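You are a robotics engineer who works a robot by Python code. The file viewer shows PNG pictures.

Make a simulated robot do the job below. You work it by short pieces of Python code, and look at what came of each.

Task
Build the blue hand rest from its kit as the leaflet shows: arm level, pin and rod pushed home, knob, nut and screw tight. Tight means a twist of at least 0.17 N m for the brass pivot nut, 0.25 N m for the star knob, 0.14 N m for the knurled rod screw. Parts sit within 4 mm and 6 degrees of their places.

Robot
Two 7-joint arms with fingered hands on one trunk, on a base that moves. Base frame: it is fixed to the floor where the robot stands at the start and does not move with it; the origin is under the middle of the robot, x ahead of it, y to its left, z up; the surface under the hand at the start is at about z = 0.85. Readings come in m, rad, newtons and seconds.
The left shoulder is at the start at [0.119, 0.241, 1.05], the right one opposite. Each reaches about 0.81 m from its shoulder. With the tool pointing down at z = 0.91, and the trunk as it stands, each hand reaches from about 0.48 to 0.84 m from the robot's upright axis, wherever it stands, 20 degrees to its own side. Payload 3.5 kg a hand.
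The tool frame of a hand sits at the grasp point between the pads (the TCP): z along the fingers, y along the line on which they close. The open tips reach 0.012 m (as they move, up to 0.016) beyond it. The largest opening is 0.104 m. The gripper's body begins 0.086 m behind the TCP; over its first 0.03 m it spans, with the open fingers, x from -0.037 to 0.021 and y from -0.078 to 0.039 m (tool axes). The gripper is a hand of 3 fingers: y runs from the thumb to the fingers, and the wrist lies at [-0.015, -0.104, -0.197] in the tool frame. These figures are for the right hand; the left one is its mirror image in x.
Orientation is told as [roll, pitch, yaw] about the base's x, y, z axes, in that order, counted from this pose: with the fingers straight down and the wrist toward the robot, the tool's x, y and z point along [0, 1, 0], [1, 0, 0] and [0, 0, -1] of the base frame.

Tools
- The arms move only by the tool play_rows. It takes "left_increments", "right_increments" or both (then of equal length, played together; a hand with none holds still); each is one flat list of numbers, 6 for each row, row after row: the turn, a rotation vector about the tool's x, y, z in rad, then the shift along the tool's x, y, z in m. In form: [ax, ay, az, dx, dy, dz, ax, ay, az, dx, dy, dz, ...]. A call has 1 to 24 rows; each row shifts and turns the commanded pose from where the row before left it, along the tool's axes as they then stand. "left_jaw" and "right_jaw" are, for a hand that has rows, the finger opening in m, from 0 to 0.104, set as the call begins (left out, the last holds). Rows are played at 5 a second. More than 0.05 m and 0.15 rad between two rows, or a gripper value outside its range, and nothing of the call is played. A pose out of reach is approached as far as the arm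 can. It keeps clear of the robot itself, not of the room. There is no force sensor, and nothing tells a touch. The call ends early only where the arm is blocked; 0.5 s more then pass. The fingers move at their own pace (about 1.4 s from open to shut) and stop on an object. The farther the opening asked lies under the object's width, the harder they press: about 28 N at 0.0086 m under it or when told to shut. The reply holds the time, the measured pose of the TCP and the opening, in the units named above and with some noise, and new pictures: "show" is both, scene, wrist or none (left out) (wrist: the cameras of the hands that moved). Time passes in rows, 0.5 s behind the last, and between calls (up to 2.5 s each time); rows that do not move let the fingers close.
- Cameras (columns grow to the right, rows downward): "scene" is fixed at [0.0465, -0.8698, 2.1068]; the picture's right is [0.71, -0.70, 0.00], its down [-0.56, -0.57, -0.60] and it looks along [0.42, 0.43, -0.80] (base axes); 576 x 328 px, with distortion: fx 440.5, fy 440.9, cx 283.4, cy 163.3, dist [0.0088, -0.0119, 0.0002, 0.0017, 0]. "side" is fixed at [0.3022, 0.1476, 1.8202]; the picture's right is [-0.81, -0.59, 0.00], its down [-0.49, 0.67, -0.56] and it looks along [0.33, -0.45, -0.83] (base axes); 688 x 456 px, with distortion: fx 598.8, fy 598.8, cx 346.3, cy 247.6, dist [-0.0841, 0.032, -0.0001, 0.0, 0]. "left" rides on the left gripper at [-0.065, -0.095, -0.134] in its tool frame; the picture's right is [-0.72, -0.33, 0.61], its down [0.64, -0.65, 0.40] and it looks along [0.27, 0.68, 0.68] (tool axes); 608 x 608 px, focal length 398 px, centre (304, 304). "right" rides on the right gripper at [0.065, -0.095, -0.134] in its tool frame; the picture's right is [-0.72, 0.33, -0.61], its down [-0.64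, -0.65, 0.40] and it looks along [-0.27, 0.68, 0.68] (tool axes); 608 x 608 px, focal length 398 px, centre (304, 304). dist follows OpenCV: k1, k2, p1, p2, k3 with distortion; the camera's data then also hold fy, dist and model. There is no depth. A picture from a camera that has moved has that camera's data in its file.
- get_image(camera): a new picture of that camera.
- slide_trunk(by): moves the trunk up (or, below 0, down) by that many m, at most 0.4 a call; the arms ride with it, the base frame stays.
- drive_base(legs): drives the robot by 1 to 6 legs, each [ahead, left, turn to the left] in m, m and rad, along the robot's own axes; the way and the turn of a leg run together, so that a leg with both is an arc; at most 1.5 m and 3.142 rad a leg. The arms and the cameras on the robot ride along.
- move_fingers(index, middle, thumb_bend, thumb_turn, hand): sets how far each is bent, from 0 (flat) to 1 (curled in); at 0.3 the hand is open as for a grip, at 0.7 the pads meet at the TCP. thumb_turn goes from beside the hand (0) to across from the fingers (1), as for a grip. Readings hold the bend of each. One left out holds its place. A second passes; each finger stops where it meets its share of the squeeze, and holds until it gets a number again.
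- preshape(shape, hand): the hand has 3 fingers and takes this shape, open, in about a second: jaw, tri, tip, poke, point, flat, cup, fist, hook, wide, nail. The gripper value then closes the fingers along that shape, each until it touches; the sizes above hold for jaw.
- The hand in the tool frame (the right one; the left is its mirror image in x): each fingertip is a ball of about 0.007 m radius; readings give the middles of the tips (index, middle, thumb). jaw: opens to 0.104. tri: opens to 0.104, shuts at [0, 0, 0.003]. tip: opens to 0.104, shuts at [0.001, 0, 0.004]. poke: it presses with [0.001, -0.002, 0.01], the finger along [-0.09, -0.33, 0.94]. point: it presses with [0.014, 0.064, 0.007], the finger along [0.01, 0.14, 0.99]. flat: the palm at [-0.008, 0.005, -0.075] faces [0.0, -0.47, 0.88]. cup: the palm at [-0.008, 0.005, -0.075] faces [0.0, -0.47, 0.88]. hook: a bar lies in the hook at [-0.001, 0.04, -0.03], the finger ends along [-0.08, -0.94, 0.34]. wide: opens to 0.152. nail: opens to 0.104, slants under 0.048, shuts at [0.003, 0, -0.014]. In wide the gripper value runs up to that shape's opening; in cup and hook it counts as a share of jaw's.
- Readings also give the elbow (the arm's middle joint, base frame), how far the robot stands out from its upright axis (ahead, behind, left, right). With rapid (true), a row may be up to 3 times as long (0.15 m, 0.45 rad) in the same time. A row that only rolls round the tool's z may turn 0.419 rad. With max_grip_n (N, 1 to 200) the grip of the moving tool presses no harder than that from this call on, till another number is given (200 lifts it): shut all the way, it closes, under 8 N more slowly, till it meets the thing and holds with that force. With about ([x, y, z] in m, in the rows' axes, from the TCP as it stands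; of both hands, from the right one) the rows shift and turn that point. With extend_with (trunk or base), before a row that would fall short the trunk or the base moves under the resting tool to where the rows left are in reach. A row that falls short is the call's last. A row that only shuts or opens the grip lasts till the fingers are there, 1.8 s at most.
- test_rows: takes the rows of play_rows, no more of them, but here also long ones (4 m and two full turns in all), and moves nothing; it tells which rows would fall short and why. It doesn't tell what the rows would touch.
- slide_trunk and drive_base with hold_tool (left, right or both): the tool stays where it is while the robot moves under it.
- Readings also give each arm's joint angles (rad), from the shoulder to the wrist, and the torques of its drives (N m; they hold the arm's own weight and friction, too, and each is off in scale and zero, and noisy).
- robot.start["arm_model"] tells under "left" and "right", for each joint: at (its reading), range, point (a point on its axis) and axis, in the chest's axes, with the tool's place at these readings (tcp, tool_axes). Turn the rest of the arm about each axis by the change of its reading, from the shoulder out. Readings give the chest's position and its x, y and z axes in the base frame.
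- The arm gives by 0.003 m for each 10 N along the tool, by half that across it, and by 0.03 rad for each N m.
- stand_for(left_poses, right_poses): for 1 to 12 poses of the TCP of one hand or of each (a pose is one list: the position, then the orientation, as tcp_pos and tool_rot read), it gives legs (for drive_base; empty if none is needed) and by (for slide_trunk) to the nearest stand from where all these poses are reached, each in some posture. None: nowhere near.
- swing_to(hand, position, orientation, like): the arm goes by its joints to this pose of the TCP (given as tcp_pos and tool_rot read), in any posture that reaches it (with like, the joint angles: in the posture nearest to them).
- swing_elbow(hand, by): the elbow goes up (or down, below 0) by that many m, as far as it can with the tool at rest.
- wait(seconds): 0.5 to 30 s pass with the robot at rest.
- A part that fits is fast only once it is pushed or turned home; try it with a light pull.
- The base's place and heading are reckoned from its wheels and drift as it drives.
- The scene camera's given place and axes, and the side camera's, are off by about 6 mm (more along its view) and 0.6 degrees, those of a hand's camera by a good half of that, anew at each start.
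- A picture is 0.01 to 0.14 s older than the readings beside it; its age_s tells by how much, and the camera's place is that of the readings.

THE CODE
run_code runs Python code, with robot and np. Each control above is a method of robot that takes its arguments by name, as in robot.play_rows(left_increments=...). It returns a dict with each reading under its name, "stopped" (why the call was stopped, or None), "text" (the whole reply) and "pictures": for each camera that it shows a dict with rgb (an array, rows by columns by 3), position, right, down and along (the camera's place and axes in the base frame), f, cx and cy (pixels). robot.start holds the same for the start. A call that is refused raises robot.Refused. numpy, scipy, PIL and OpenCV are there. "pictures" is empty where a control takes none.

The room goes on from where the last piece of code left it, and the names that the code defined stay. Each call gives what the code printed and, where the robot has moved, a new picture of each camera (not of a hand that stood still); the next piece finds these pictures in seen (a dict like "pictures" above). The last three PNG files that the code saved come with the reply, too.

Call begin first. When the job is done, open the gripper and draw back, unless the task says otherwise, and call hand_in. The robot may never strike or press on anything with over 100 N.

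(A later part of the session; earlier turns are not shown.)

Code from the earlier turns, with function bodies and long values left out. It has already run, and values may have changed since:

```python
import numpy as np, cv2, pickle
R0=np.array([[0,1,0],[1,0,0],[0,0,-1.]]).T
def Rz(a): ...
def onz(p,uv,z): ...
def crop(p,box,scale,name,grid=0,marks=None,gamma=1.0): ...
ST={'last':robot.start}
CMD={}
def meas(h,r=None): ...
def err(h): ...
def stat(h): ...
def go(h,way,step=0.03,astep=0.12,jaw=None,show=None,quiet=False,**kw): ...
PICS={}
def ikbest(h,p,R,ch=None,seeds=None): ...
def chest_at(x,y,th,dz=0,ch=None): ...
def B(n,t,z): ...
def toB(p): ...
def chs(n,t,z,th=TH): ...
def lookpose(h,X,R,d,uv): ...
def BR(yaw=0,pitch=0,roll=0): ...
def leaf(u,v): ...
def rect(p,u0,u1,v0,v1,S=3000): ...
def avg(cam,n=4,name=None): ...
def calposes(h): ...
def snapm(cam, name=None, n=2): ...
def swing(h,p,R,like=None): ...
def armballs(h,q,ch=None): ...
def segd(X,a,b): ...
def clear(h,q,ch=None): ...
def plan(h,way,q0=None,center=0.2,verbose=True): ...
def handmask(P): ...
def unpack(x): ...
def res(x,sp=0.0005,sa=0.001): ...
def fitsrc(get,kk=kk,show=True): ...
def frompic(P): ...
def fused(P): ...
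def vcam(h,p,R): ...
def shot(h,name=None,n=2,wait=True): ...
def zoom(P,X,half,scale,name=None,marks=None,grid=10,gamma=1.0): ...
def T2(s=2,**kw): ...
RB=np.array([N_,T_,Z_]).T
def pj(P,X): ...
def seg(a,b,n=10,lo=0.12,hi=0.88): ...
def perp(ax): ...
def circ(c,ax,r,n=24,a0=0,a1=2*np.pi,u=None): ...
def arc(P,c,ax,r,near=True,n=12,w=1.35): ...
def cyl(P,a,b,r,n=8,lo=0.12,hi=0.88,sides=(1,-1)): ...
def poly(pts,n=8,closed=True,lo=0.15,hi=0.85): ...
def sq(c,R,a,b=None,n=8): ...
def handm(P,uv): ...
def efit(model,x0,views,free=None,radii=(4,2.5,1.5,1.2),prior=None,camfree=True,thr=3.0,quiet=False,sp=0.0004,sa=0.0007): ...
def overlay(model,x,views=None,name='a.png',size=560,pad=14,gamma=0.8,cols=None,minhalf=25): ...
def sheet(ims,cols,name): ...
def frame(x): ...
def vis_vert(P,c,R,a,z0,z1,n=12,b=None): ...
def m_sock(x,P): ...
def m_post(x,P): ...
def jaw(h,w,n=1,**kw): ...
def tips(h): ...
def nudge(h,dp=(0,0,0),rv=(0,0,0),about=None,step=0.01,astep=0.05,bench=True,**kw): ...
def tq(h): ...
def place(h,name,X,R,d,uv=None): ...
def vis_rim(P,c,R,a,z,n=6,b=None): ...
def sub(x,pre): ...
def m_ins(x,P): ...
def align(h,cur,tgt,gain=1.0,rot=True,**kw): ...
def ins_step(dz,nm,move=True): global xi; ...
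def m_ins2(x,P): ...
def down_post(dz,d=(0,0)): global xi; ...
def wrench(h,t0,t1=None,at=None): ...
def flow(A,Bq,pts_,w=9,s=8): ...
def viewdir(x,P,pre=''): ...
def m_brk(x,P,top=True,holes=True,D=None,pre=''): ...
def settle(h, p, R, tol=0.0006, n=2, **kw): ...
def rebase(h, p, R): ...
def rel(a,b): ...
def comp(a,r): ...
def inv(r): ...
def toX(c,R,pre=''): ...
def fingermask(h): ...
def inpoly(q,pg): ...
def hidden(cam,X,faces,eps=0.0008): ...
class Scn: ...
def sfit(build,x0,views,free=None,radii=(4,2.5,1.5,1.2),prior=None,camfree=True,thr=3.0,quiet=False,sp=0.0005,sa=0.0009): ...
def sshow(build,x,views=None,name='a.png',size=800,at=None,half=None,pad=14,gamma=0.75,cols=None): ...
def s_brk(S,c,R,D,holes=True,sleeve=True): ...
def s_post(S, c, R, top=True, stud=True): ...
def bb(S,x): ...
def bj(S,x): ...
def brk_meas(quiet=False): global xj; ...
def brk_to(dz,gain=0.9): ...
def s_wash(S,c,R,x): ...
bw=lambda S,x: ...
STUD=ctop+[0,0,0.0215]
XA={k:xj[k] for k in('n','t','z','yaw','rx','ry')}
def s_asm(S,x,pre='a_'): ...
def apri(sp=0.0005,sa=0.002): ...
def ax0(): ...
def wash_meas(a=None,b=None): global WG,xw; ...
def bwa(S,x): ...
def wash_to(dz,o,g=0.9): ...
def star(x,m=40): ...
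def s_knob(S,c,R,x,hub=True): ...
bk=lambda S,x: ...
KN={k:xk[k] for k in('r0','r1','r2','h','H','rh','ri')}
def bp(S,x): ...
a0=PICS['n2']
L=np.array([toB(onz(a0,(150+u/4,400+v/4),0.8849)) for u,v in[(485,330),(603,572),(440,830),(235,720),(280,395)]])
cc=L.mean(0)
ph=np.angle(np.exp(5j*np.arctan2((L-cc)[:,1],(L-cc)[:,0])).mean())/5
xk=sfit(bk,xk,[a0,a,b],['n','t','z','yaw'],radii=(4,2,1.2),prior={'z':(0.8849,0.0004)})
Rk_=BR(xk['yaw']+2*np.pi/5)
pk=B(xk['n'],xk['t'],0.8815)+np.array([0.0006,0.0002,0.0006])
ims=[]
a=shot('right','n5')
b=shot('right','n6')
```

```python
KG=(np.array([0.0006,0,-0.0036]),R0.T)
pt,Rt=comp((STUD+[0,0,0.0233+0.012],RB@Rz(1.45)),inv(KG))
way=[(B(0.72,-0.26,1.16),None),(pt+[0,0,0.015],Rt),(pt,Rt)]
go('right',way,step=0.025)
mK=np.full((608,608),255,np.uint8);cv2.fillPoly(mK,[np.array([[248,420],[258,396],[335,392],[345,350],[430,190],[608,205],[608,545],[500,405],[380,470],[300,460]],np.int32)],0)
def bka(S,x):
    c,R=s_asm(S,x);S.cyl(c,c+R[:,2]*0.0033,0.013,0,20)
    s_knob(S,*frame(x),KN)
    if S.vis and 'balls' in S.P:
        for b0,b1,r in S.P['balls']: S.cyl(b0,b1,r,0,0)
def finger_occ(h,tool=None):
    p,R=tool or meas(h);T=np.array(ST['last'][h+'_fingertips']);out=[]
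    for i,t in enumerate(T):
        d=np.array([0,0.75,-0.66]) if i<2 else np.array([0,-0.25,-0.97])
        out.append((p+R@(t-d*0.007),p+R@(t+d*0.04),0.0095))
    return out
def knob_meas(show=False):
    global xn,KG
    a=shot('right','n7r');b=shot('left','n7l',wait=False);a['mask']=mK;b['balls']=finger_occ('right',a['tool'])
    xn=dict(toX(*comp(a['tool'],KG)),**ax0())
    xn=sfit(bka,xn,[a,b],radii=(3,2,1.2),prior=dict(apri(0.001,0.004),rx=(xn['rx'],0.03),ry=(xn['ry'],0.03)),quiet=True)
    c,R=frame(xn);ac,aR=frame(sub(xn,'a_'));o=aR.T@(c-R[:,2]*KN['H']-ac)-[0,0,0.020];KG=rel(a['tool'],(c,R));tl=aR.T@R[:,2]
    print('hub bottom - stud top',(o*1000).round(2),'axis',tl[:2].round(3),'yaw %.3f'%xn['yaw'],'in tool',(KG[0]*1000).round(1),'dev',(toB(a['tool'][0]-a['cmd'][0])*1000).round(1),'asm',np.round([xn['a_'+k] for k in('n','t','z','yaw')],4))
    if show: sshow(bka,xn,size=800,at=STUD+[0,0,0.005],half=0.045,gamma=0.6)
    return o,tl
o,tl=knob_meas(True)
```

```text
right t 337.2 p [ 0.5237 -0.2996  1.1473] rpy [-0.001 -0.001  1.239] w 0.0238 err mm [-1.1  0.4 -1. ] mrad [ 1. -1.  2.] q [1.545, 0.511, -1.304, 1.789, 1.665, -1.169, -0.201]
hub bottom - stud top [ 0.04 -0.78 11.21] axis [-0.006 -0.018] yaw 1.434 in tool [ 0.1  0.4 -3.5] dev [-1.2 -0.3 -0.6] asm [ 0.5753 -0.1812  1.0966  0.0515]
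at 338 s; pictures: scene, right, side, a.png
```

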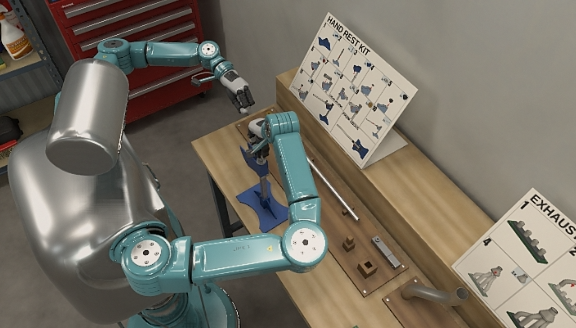

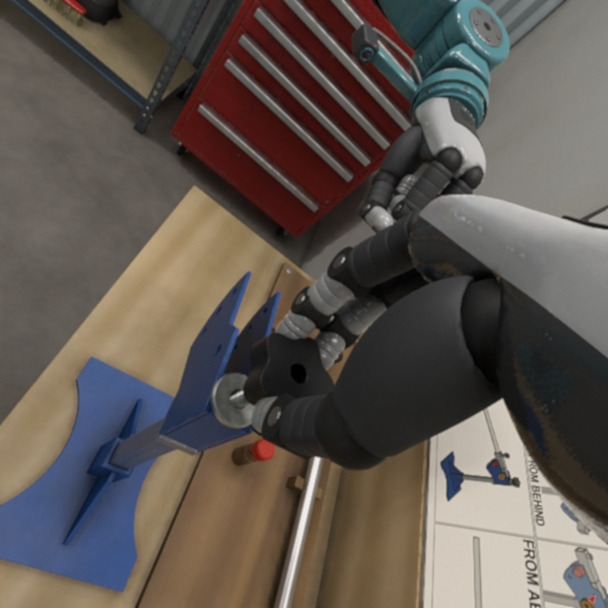

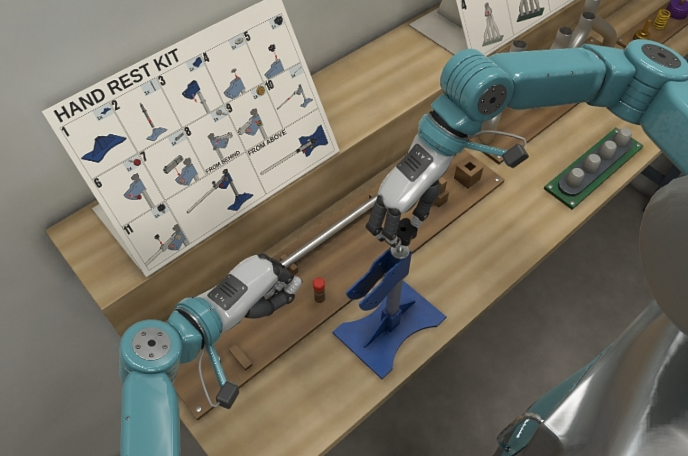

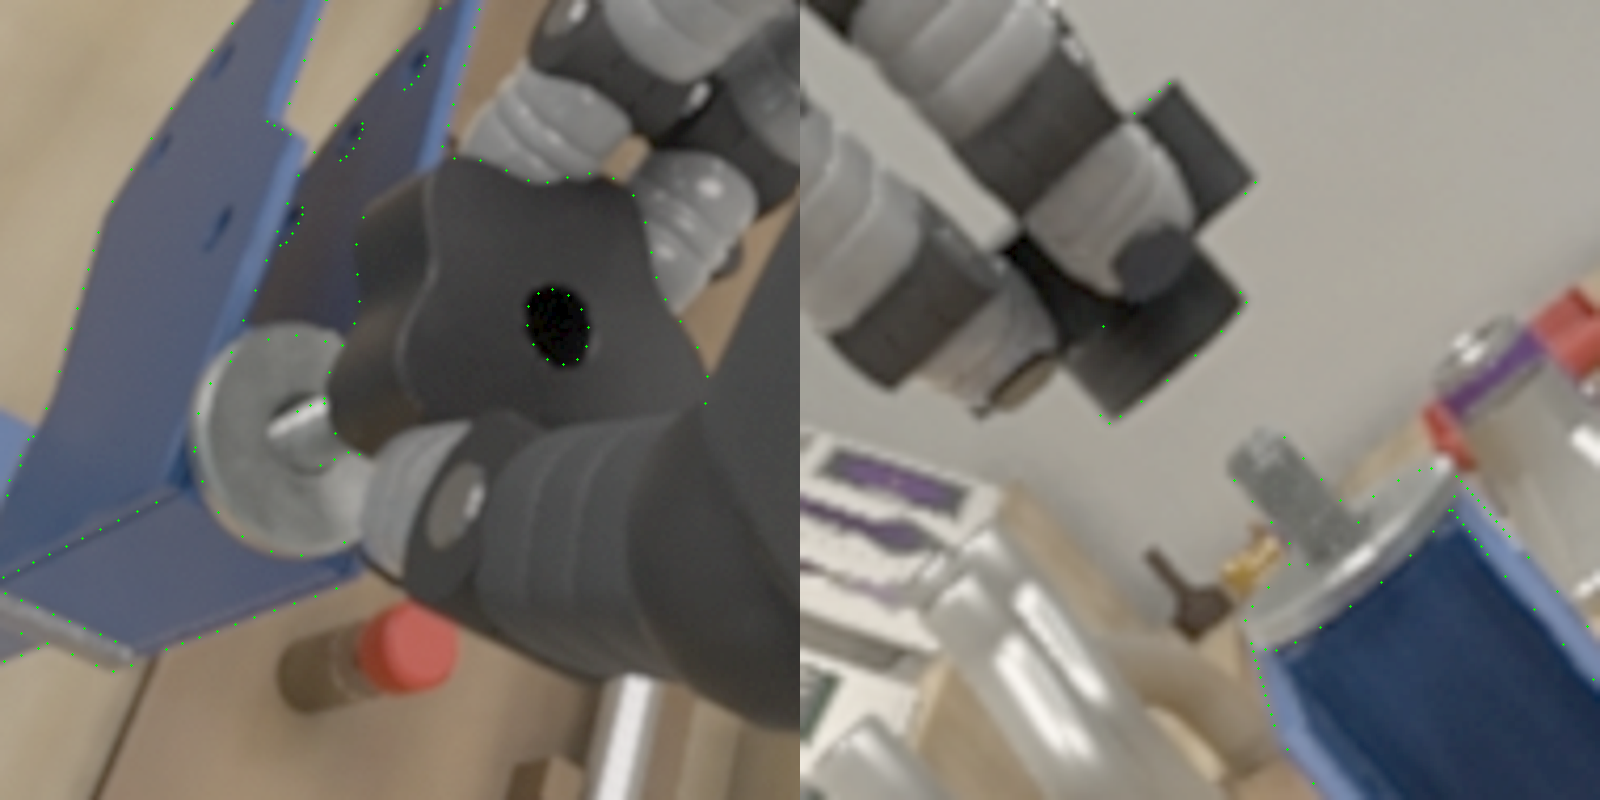

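```python
def knob_to(dz,o,tl,g=0.8,gr=0.0):
    c,R=frame(xn);aR=frame(XA)[1]
    nudge('right',aR@np.array([-o[0]*g,-o[1]*g,dz-o[2]]),aR@np.cross(tl,[0,0,1.])*gr,about=c-R[:,2]*KN['H'],bench=False,step=0.003,quiet=True);return knob_meas()
o,tl=knob_to(0.003,o,tl,0.9,0.7)
for k in range(3):
    o,tl=knob_to(0.001,o,tl,0.7)
    if np.hypot(o[0],o[1])<0.0004: break
t0=tq('right')
for k in range(5):
    nudge('right',(-0.4*o[0],-0.4*o[1],-0.0015),quiet=True);o,tl=knob_meas();F=wrench('right',t0);print(F.round(1))
    if F[2]<-3: break
sshow(bka,xn,size=800,at=STUD+[0,0,0.0],half=0.04,gamma=0.6)
```

```text
hub bottom - stud top [-0.41  0.16  3.03] axis [-0.002  0.   ] yaw 1.429 in tool [ 0.5  0.3 -3. ] dev [-0.8 -0.   0.2] asm [ 0.5756 -0.1812  1.0969  0.0523]
hub bottom - stud top [ 0.08 -0.34  1.56] axis [-0.001  0.008] yaw 1.440 in tool [ 0.2  0.3 -3.4] dev [-1.1  0.   0.3] asm [ 0.5755 -0.1811  1.0969  0.0522]
hub bottom - stud top [ 0.16 -0.07  0.02] axis [0.003 0.007] yaw 1.442 in tool [ 0.3  0.4 -3. ] dev [-0.6 -0.3  0.9] asm [ 0.5757 -0.1813  1.0971  0.0523]
[ 1.2  0.4 -0.7  0.   0.2  0. ]
hub bottom - stud top [ 0.19 -0.22 -1.4 ] axis [-0.002  0.005] yaw 1.439 in tool [ 0.2  0.8 -3.3] dev [-0.8 -1.3  0.4] asm [ 0.5755 -0.1818  1.0968  0.0526]
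[ 0.1 -1.1 -1.1  0.4  0.  -0. ]
hub bottom - stud top [ 0.26 -0.06 -2.56] axis [0.001 0.012] yaw 1.439 in tool [ 0.2  0.6 -3.4] dev [-0.5 -0.5  0.4] asm [ 0.5756 -0.1814  1.0966  0.0525]
[-0.7 -1.3 -0.1  0.2 -0.2 -0.2]
hub bottom - stud top [ 0.27 -0.35 -4.69] axis [-0.002  0.007] yaw 1.437 in tool [ 0.4  0.9 -3.2] dev [-0.3 -1.7  0.3] asm [ 0.5756 -0.1819  1.0969  0.052 ]
[ 0.3 -0.9 -0.6  0.3  0.   0. ]
hub bottom - stud top [ 0.29 -0.15 -5.74] axis [-0.003  0.005] yaw 1.435 in tool [ 0.2  0.8 -3. ] dev [-0.5 -1.6  0.9] asm [ 0.5756 -0.1818  1.0969  0.0525]
[ 0.2 -1.1 -1.7  0.4 -0.1 -0.1]
at 345 s; pictures: scene, right, side, a.png
```

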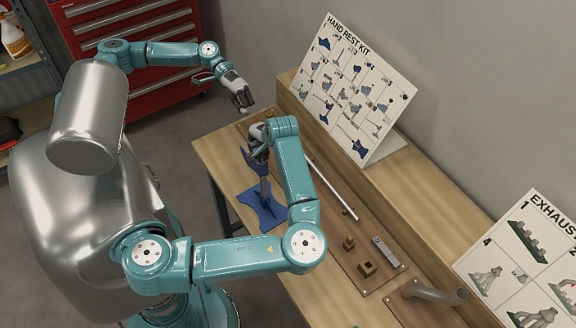

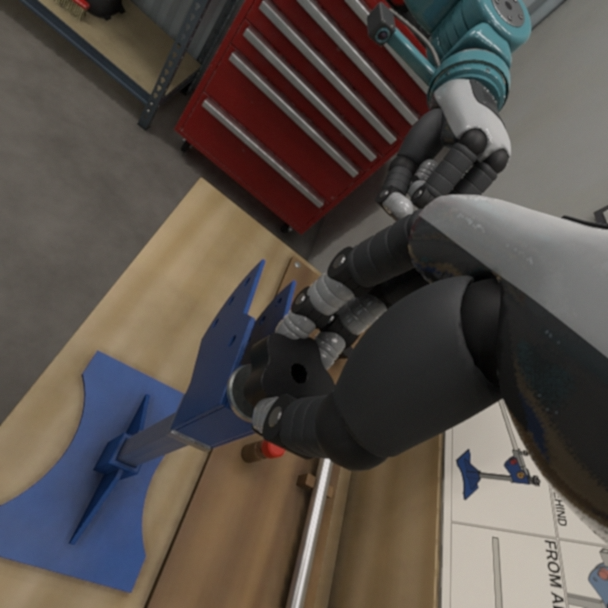

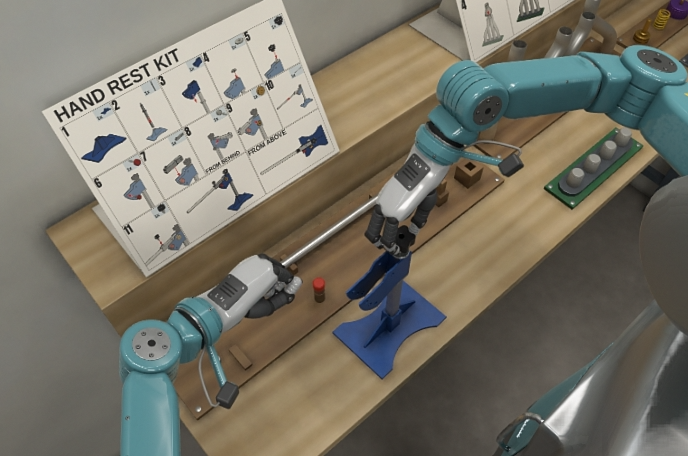

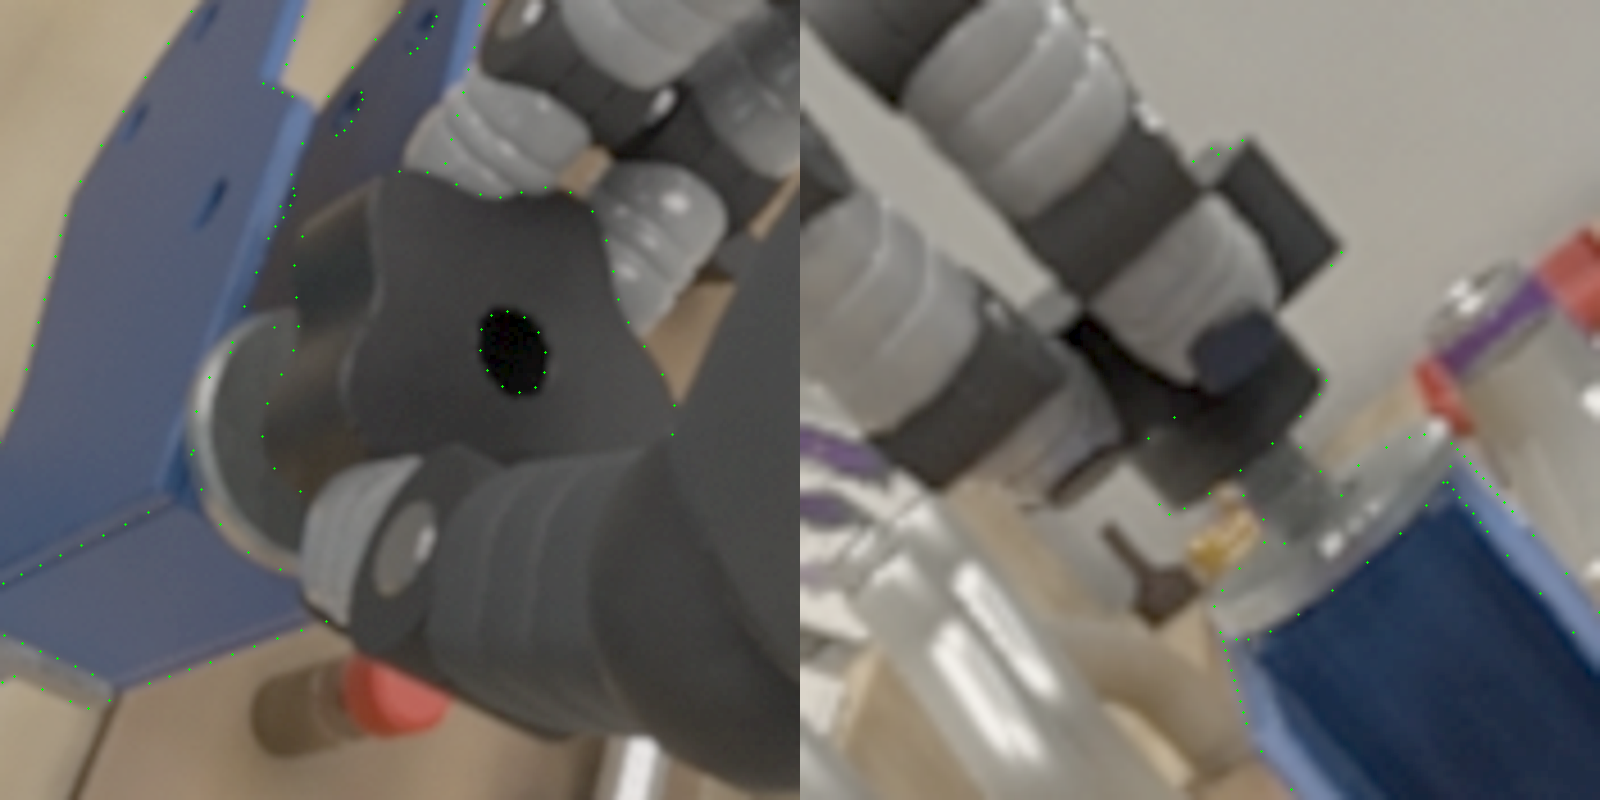

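```python
for k in range(8):
    nudge('right',(0,0,-0.0015),quiet=True);o,tl=knob_meas();F=wrench('right',t0);print(F.round(1))
    if F[2]<-4: break
sshow(bka,xn,size=800,at=STUD+[0,0,-0.005],half=0.04,gamma=0.6)
```

```text
hub bottom - stud top [ 0.35 -0.53 -6.93] axis [-0.002  0.009] yaw 1.435 in tool [ 0.6  0.5 -3.8] dev [ 0.1 -1.5  0.1] asm [ 0.5756 -0.1817  1.0966  0.0519]
[ 0.5 -0.3 -0.9  0.2  0.   0.1]
hub bottom - stud top [ 0.25 -0.08 -8.81] axis [-0.005  0.004] yaw 1.435 in tool [ 0.   0.9 -2.9] dev [-0.8 -1.6  0.7] asm [ 0.5755 -0.1818  1.0967  0.0525]
[-0.3 -0.5 -0.8  0.1 -0.1 -0.1]
hub bottom - stud top [  0.06  -0.24 -10.16] axis [-0.008  0.011] yaw 1.434 in tool [ 0.4  0.6 -3.5] dev [-0.6 -1.5  0. ] asm [ 0.5756 -0.182   1.0964  0.0511]
[-1.7 -1.8 -1.2  0.3 -0.4 -0.2]
hub bottom - stud top [  0.06  -0.14 -10.13] axis [-0.013  0.011] yaw 1.433 in tool [ 0.2  0.5 -3.8] dev [-0.7 -1.2  1.2] asm [ 0.5757 -0.1818  1.0963  0.0513]
[-0.2  0.3 -4.5 -0.  -0.1 -0.1]
at 349 s; pictures: scene, right, side, a.png
```

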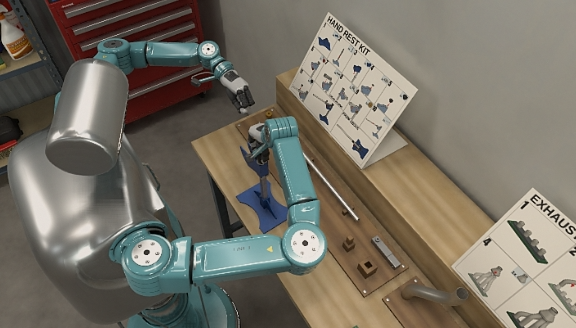

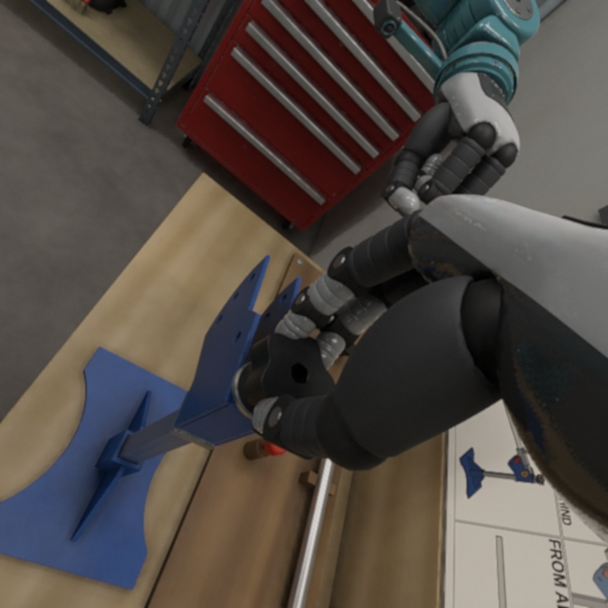

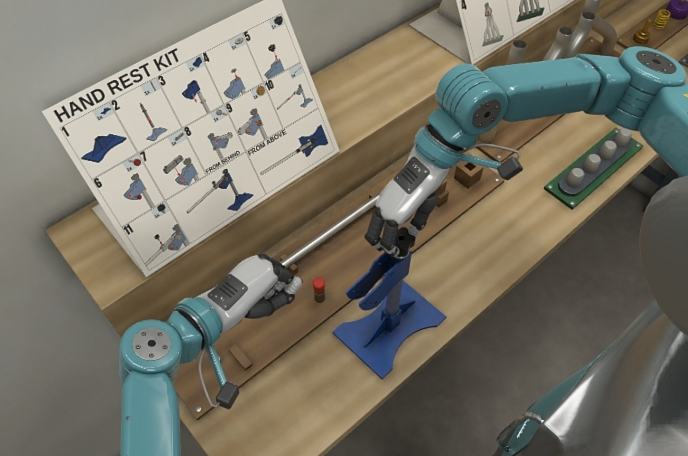

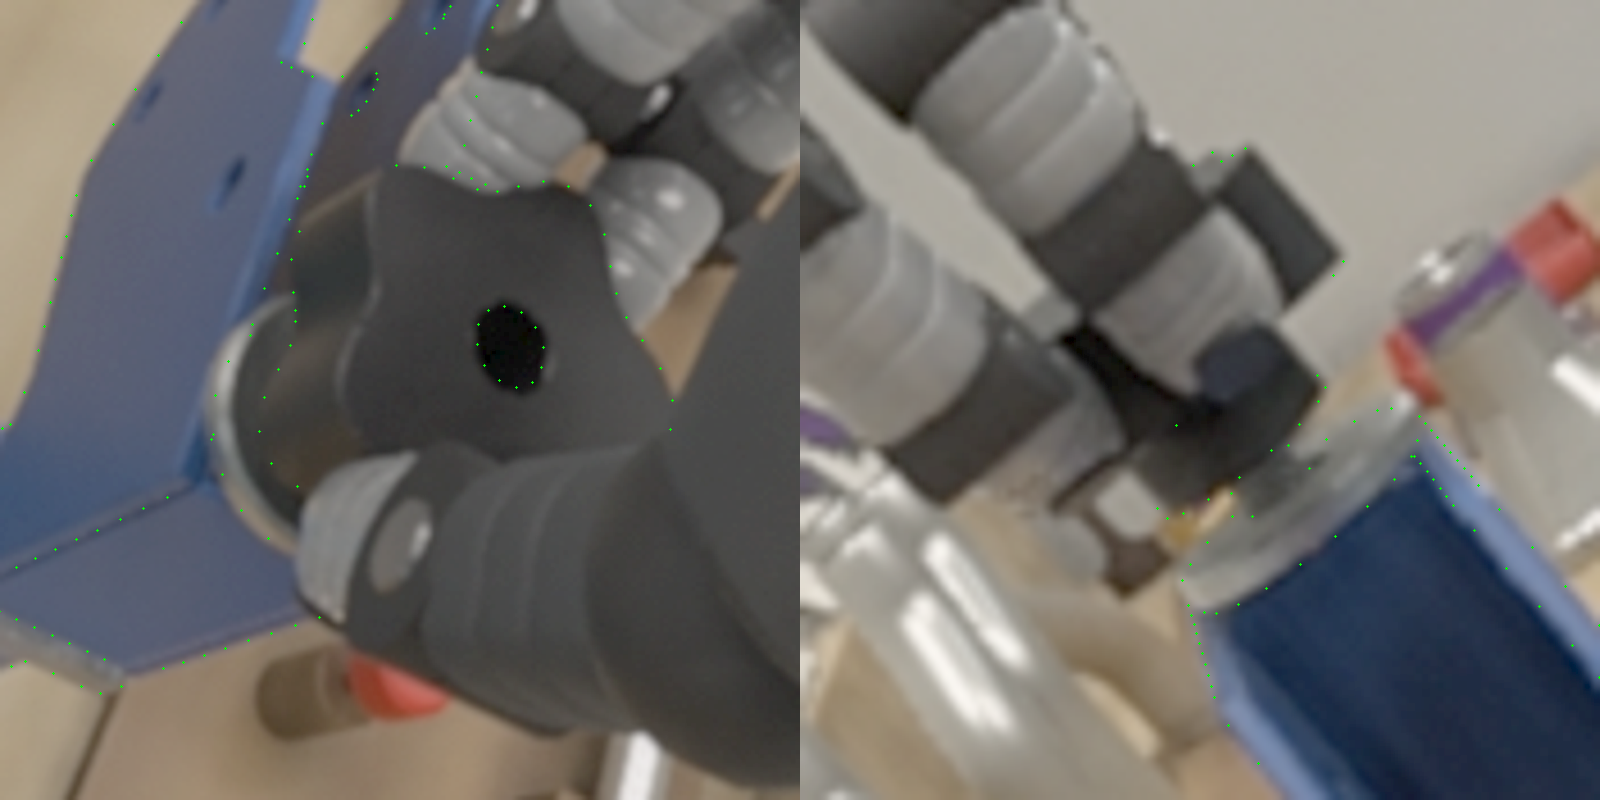

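```python
for k in range(4):
    c=CMD['right'][0]+CMD['right'][1]@np.array([0.0003,0.0006,0])
    nudge('right',(0,0,-0.0002),(0,0,-np.pi/5),about=c,astep=0.1,quiet=True);o,tl=knob_meas();print('   q',ST['last']['right_joint angles'],tq('right'),'rot err',(err('right')[1]*1000).round(0))
    if abs(xn['a_yaw']-XA['yaw'])>0.05 or np.hypot(xn['a_n']-XA['n'],xn['a_t']-XA['t'])>0.004: break
sshow(bka,xn,size=800,at=STUD+[0,0,-0.005],half=0.04,gamma=0.6)
```

```text
hub bottom - stud top [ -0.13   0.13 -10.66] axis [0.004 0.001] yaw 0.821 in tool [ 0.1  0.7 -3.6] dev [-1.  -0.8  1.5] asm [ 0.5754 -0.1815  1.0968  0.0467]
   q [1.569, 0.525, -1.41, 2.026, 1.168, -1.211, 0.723] [11.97 -0.62  5.77 -0.06 -0.13  0.09  0.06] rot err [ 5. -4. -1.]
hub bottom - stud top [ -0.08  -0.2  -10.66] axis [-0.001  0.004] yaw 0.201 in tool [ 0.1  0.3 -3.5] dev [-0.1 -0.7  1.6] asm [ 0.5759 -0.1814  1.0966  0.0446]
   q [1.6, 0.367, -1.452, 2.065, 0.958, -1.613, 1.45] [12.02 -0.8   6.11 -0.17 -0.27 -0.04  0.03] rot err [ 3. -3.  7.]
hub bottom - stud top [ -0.28   0.46 -10.69] axis [-0.008 -0.004] yaw -0.469 in tool [ 0.1 -0.3 -4. ] dev [ 0.2 -0.3  1.7] asm [ 0.5759 -0.181   1.097   0.0489]
   q [1.829, 0.147, -1.688, 1.894, 1.196, -1.78, 2.142] [11.65 -0.2   4.94 -0.87 -0.11 -0.2   0.01] rot err [-0. -4. -0.]
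hub bottom - stud top [ -0.11   0.66 -10.73] axis [0.009 0.012] yaw -1.086 in tool [ 0.1 -0.2 -4. ] dev [-0.2 -0.4  2.1] asm [ 0.5754 -0.1813  1.0972  0.0463]
   q [1.88, -0.04, -1.751, 1.585, 1.501, -1.939, 2.608] [12.09  0.39  5.62 -1.3   0.01 -0.11  0.06] rot err [-5. -4.  3.]
at 358 s; pictures: scene, right, side, a.png
```

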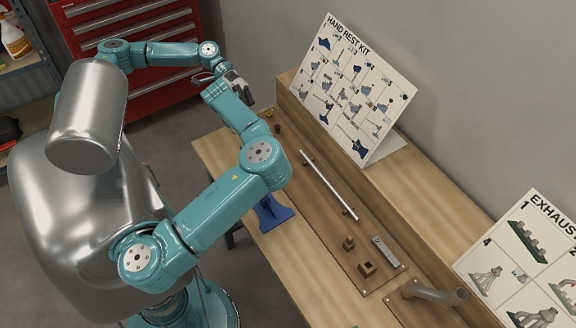

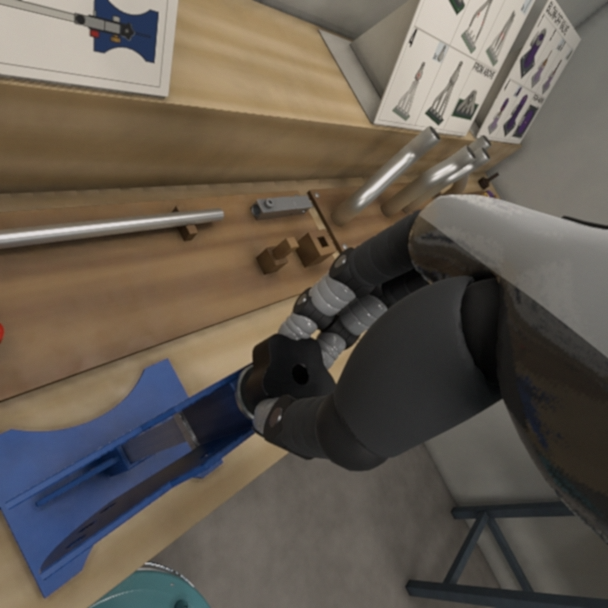

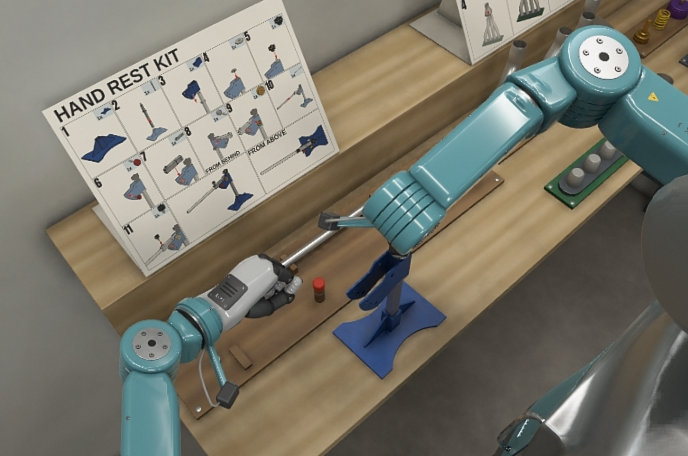

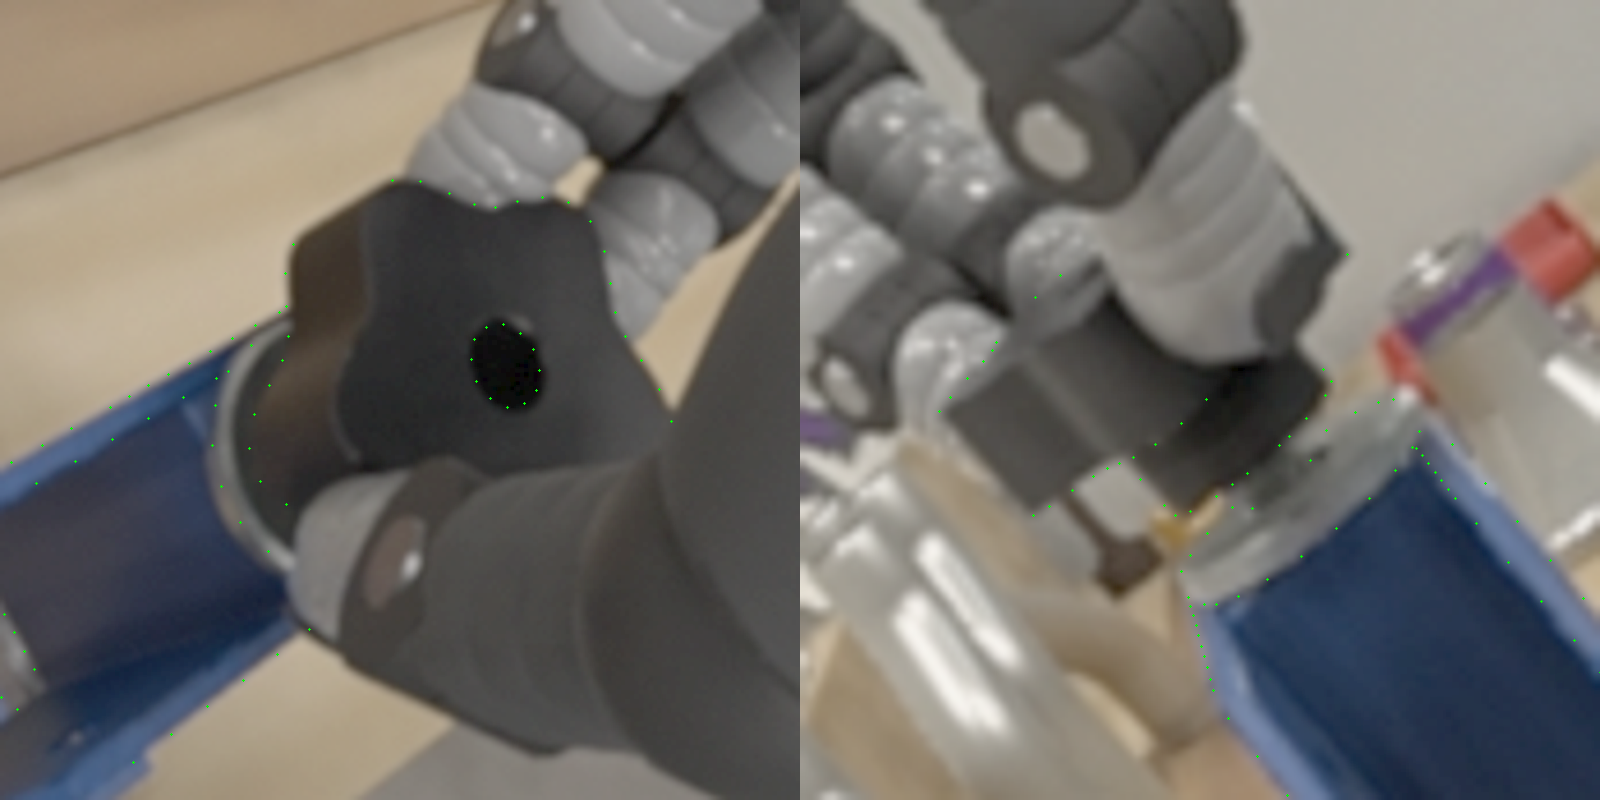

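```python
def yaw_of(h): 
    R=RB.T@CMD[h][1];return np.arctan2(R[1,1],R[0,1])
def knob_free_meas():
    # knob standing on the stud, hand open around it
    global xn,KG
    a=shot('right','n8r');b=shot('left','n8l',wait=False);a['mask']=fingermask('right');b['balls']=finger_occ('right',a['tool'])
    xn=sfit(bka,xn,[a,b],radii=(3,2,1.2),prior=dict(apri(0.001,0.004),rx=(0,0.01),ry=(0,0.01)),quiet=True)
    c,R=frame(xn);ac,aR=frame(sub(xn,'a_'));o=aR.T@(c-R[:,2]*KN['H']-ac)-[0,0,0.020]
    print(' free: hub',(o*1000).round(2),'yaw %.3f'%xn['yaw'],'in tool',(rel(a['tool'],(c,R))[0]*1000).round(1))
    return a,o
def knob_regrip(target=2.1,force=15):
    global xn,KG
    jaw('right',0.056,3)
    y0=yaw_of('right');ky=xn['yaw'];ky+=2*np.pi/5*np.floor((target+0.15-ky)/(2*np.pi/5));xn['yaw']=ky
    nudge('right',(0,0,0.001),(0,0,ky-y0),astep=0.14,quiet=True)
    a,o=knob_free_meas();c,R=frame(xn)
    tp=c-np.array([0,0,0.0035]);d=(tp-a['tool'][0])*0.8
    nudge('right',d,(0,0,xn['yaw']-ky),bench=False,quiet=True)
    jaw('right',0.0,4,max_grip_n=force)
    KG=(np.array([0.0002,0.0003,-0.0035]),R0.T)
def knob_turn(end=-0.4,parts=2,pitch=0.0015):
    y0=yaw_of('right');da=(end-y0)/parts
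    for k in range(parts):
        nudge('right',(0,0,da*pitch/(2*np.pi)-(0.0006 if k==0 else 0)),(0,0,da),astep=0.11,quiet=True);o,tl=knob_meas()
        lag=xn['yaw']-yaw_of('right');print('   lag %.3f'%lag,'tq',tq('right'),'rot err',(err('right')[1]*1000).round(0))
        if abs(xn['a_yaw']-0.048)>0.03 or np.hypot(xn['a_n']-XA['n'],xn['a_t']-XA['t'])>0.003 or abs(lag)>0.07: print('RESISTANCE');return False,o
    return True,o
for s in range(2):
    knob_regrip();ok_,o=knob_turn()
    if not ok_: break
sshow(bka,xn,size=800,at=STUD+[0,0,-0.005],half=0.04,gamma=0.6)
```

```text
free: hub [ -0.24  -0.02 -10.76] yaw 1.440 in tool [-0.2 -1.  -2.5]
hub bottom - stud top [  0.03  -0.12 -11.29] axis [0.006 0.004] yaw 0.523 in tool [-0.7 -0.2 -3.3] dev [0.  0.1 2.4] asm [ 0.5757 -0.1815  1.0967  0.0299]
   lag 0.003 tq [12.33 -0.08  6.31 -1.19 -0.26  0.08  0.03] rot err [ 5. -2.  9.]
hub bottom - stud top [ -0.07   0.24 -11.24] axis [-0.007 -0.   ] yaw -0.405 in tool [-0.7 -0.4 -3.5] dev [-0.3  0.2  2.4] asm [ 0.5751 -0.1815  1.0968  0.0377]
   lag -0.005 tq [12.87  1.39  5.94 -1.21 -0.51 -0.3   0.03] rot err [ 0. -4.  7.]
 free: hub [  0.11  -0.01 -10.88] yaw 2.118 in tool [ 0.4 -0.9 -2. ]
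hub bottom - stud top [  0.05  -0.45 -11.8 ] axis [-0.008 -0.013] yaw 0.855 in tool [ 0.4  0.2 -3.3] dev [ 0.7 -0.8  3. ] asm [ 0.5764 -0.1814  1.0966  0.0578]
   lag -0.004 tq [13.03 -0.14  6.74 -1.29 -0.2   0.19  0.07] rot err [ 5. -3.  2.]
hub bottom - stud top [  0.17  -0.14 -11.82] axis [-0.013  0.001] yaw -0.413 in tool [ 0.  -0.6 -3.7] dev [ 0.2 -0.6  3.1] asm [ 0.5756 -0.182   1.0968  0.0332]
   lag -0.013 tq [12.85  1.37  6.29 -1.43 -0.37 -0.34  0.03] rot err [-0. -1.  2.]
at 389 s; pictures: scene, right, side, a.png
```

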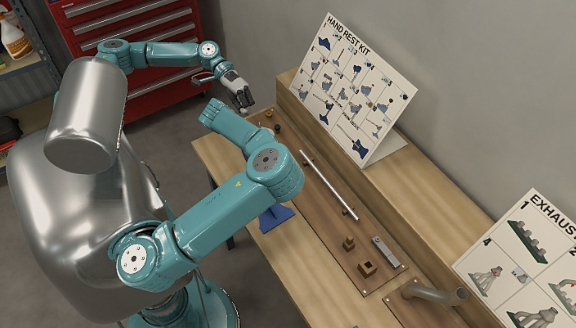

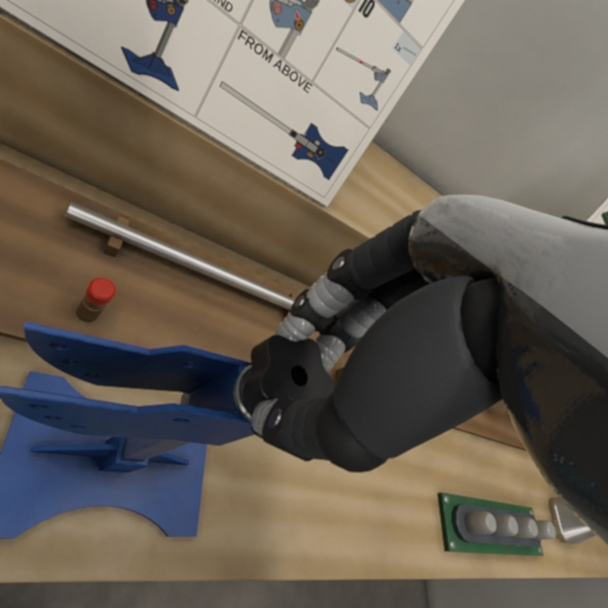

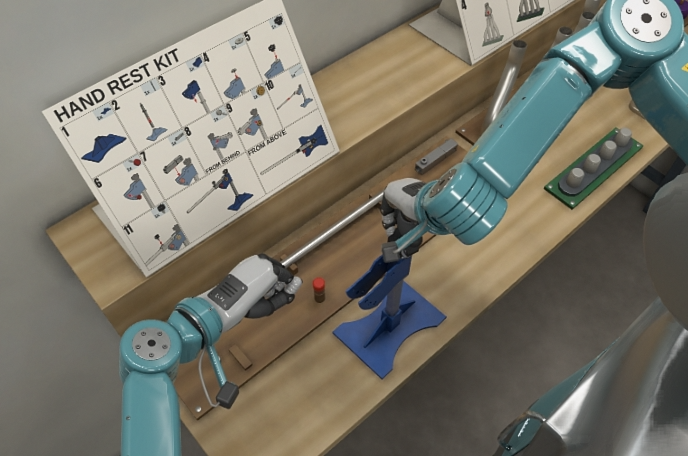

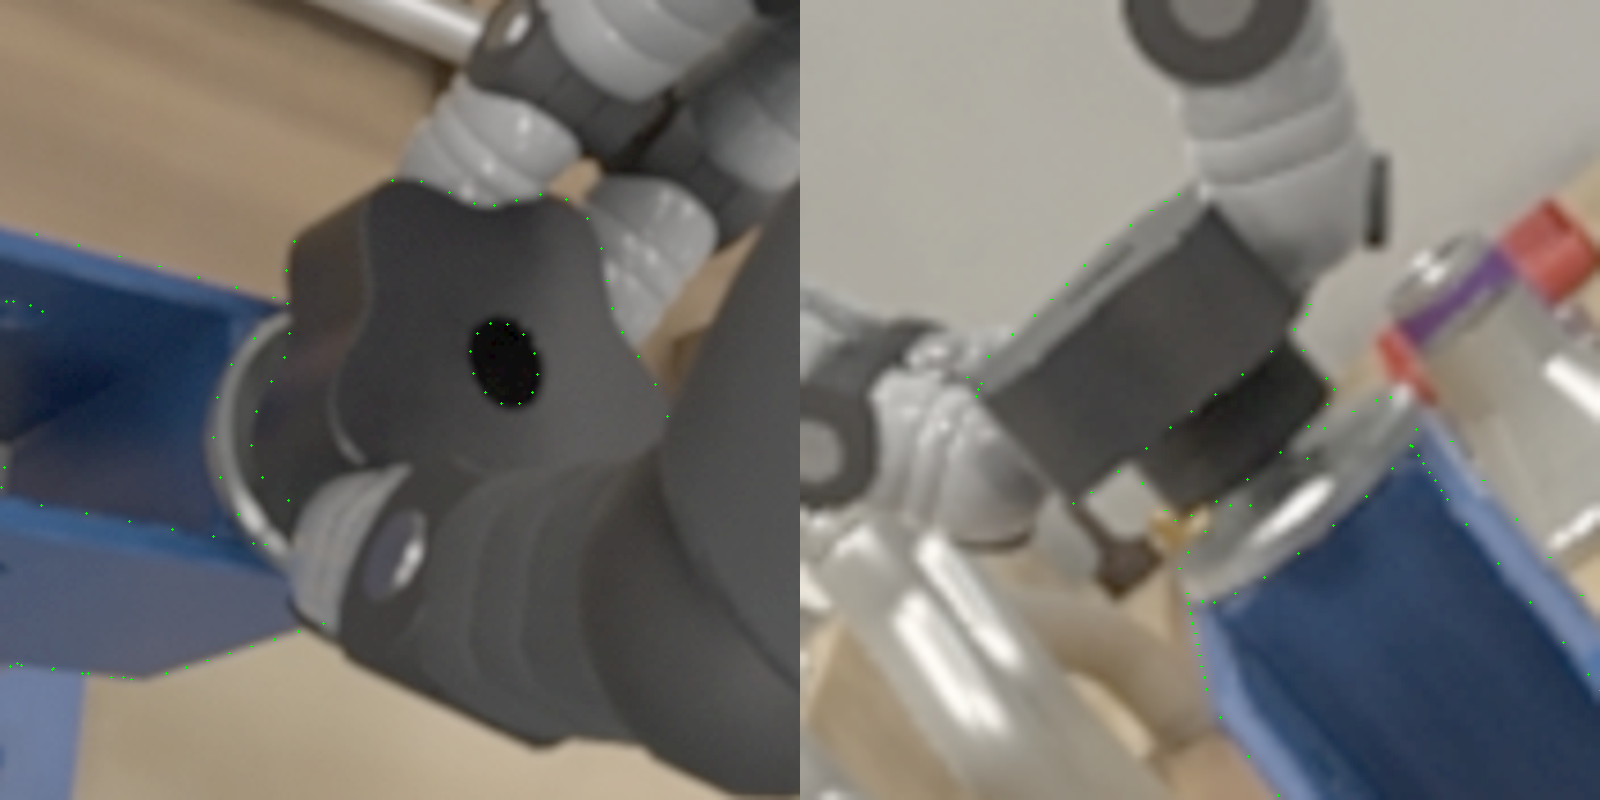

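```python
for s in range(5):
    knob_regrip();ok_,o=knob_turn()
    if not ok_ or o[2]<-0.0155: break
sshow(bka,xn,size=800,at=STUD+[0,0,-0.005],half=0.04,gamma=0.6)
```

```text
free: hub [  0.11   0.2  -11.65] yaw 2.104 in tool [-0.8  0.1 -2.3]
hub bottom - stud top [ -0.84  -1.31 -12.4 ] axis [ 0.002 -0.01 ] yaw 0.860 in tool [ 0.4  0.4 -3.4] dev [-0.2 -2.1  3.3] asm [ 0.5767 -0.1814  1.0964  0.0612]
   lag 0.008 tq [12.93 -0.05  6.75 -1.64 -0.21  0.4   0.07] rot err [ 7. -1.  4.]
hub bottom - stud top [ -0.03   0.17 -12.22] axis [-0.004 -0.002] yaw -0.392 in tool [-0.1 -0.6 -4. ] dev [-0.4 -0.2  3.8] asm [ 0.5756 -0.1816  1.097   0.0384]
   lag 0.008 tq [11.95  0.62  5.61 -1.26 -0.08 -0.03  0.06] rot err [ 4. -4.  5.]
 free: hub [  0.16  -0.04 -12.01] yaw 2.120 in tool [ 0.1  0.7 -2.4]
hub bottom - stud top [ -0.18   0.23 -12.58] axis [ 0.006 -0.002] yaw 0.865 in tool [ 0.5 -0.1 -3.7] dev [-0.7 -0.8  4.2] asm [ 0.5751 -0.1815  1.0968  0.0357]
   lag 0.005 tq [11.74 -0.3   5.47 -1.36 -0.2   0.1   0.09] rot err [6. 0. 2.]
hub bottom - stud top [ -0.02   0.14 -12.65] axis [-0.005  0.002] yaw -0.379 in tool [ 0.3 -0.2 -3.4] dev [-0.6 -0.6  4.8] asm [ 0.5755 -0.1813  1.0968  0.0427]
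   lag 0.021 tq [12.67  1.32  6.08 -2.33 -0.65  0.06  0.12] rot err [ 6. -0. 10.]
 free: hub [  0.07   0.05 -12.46] yaw 2.122 in tool [-0.1 -0.1 -2.4]
hub bottom - stud top [ -0.22  -0.58 -13.29] axis [ 0.003 -0.001] yaw 0.883 in tool [ 0.6  0.1 -2.3] dev [ 0.7 -1.4  5.9] asm [ 0.5764 -0.1813  1.0967  0.0598]
   lag 0.022 tq [12.42 -0.38  6.66 -2.07 -0.16  0.41  0.07] rot err [12.  3.  9.]
hub bottom - stud top [ -0.14   0.27 -13.15] axis [0.002 0.004] yaw -0.399 in tool [ 0.1 -0.9 -3.2] dev [ 0.2 -0.1  5.6] asm [ 0.5758 -0.181   1.0969  0.0425]
   lag 0.001 tq [12.42  2.04  5.77 -2.26 -0.46 -0.25  0.02] rot err [ 5. -1.  6.]
 free: hub [  0.03  -0.11 -12.89] yaw 2.116 in tool [ 0.5 -0.5 -0.8]
hub bottom - stud top [ -0.14  -0.25 -13.51] axis [-0.008 -0.007] yaw 0.870 in tool [ 0.4  0.2 -3.7] dev [ 0.6 -0.7  6.5] asm [ 0.5765 -0.1813  1.0965  0.0606]
   lag 0.013 tq [12.28  0.14  6.39 -2.18 -0.09  0.35  0.  ] rot err [14.  2.  0.]
hub bottom - stud top [ -0.21   0.27 -13.49] axis [-0.005  0.002] yaw -0.410 in tool [ 1.  -0.2 -4.7] dev [-1.1 -1.2  5.9] asm [ 0.5754 -0.182   1.0966  0.0356]
   lag -0.010 tq [11.37  1.23  5.01 -1.54 -0.16  0.03  0.07] rot err [ 7. -1.  2.]
 free: hub [ -0.19   0.31 -13.57] yaw 2.120 in tool [-1.1  0.6 -1.9]
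hub bottom - stud top [  1.31  -0.26 -14.15] axis [ 0.002 -0.011] yaw 0.860 in tool [ 0.1  0.  -3.5] dev [ 0.7 -0.7  7.7] asm [ 0.5759 -0.1809  1.0968  0.0598]
   lag -0.001 tq [11.75  0.68  6.02 -2.28 -0.14  0.28  0.01] rot err [12.  1.  2.]
hub bottom - stud top [ -0.09   0.41 -14.09] axis [-0.007  0.002] yaw -0.404 in tool [ 0.6 -0.8 -4.1] dev [-1.4 -1.2  7.8] asm [ 0.5749 -0.1816  1.097   0.0422]
   lag -0.004 tq [11.44  1.12  5.44 -1.91 -0.14 -0.02  0.03] rot err [2. 5. 0.]
at 468 s; pictures: scene, side, a.png
```

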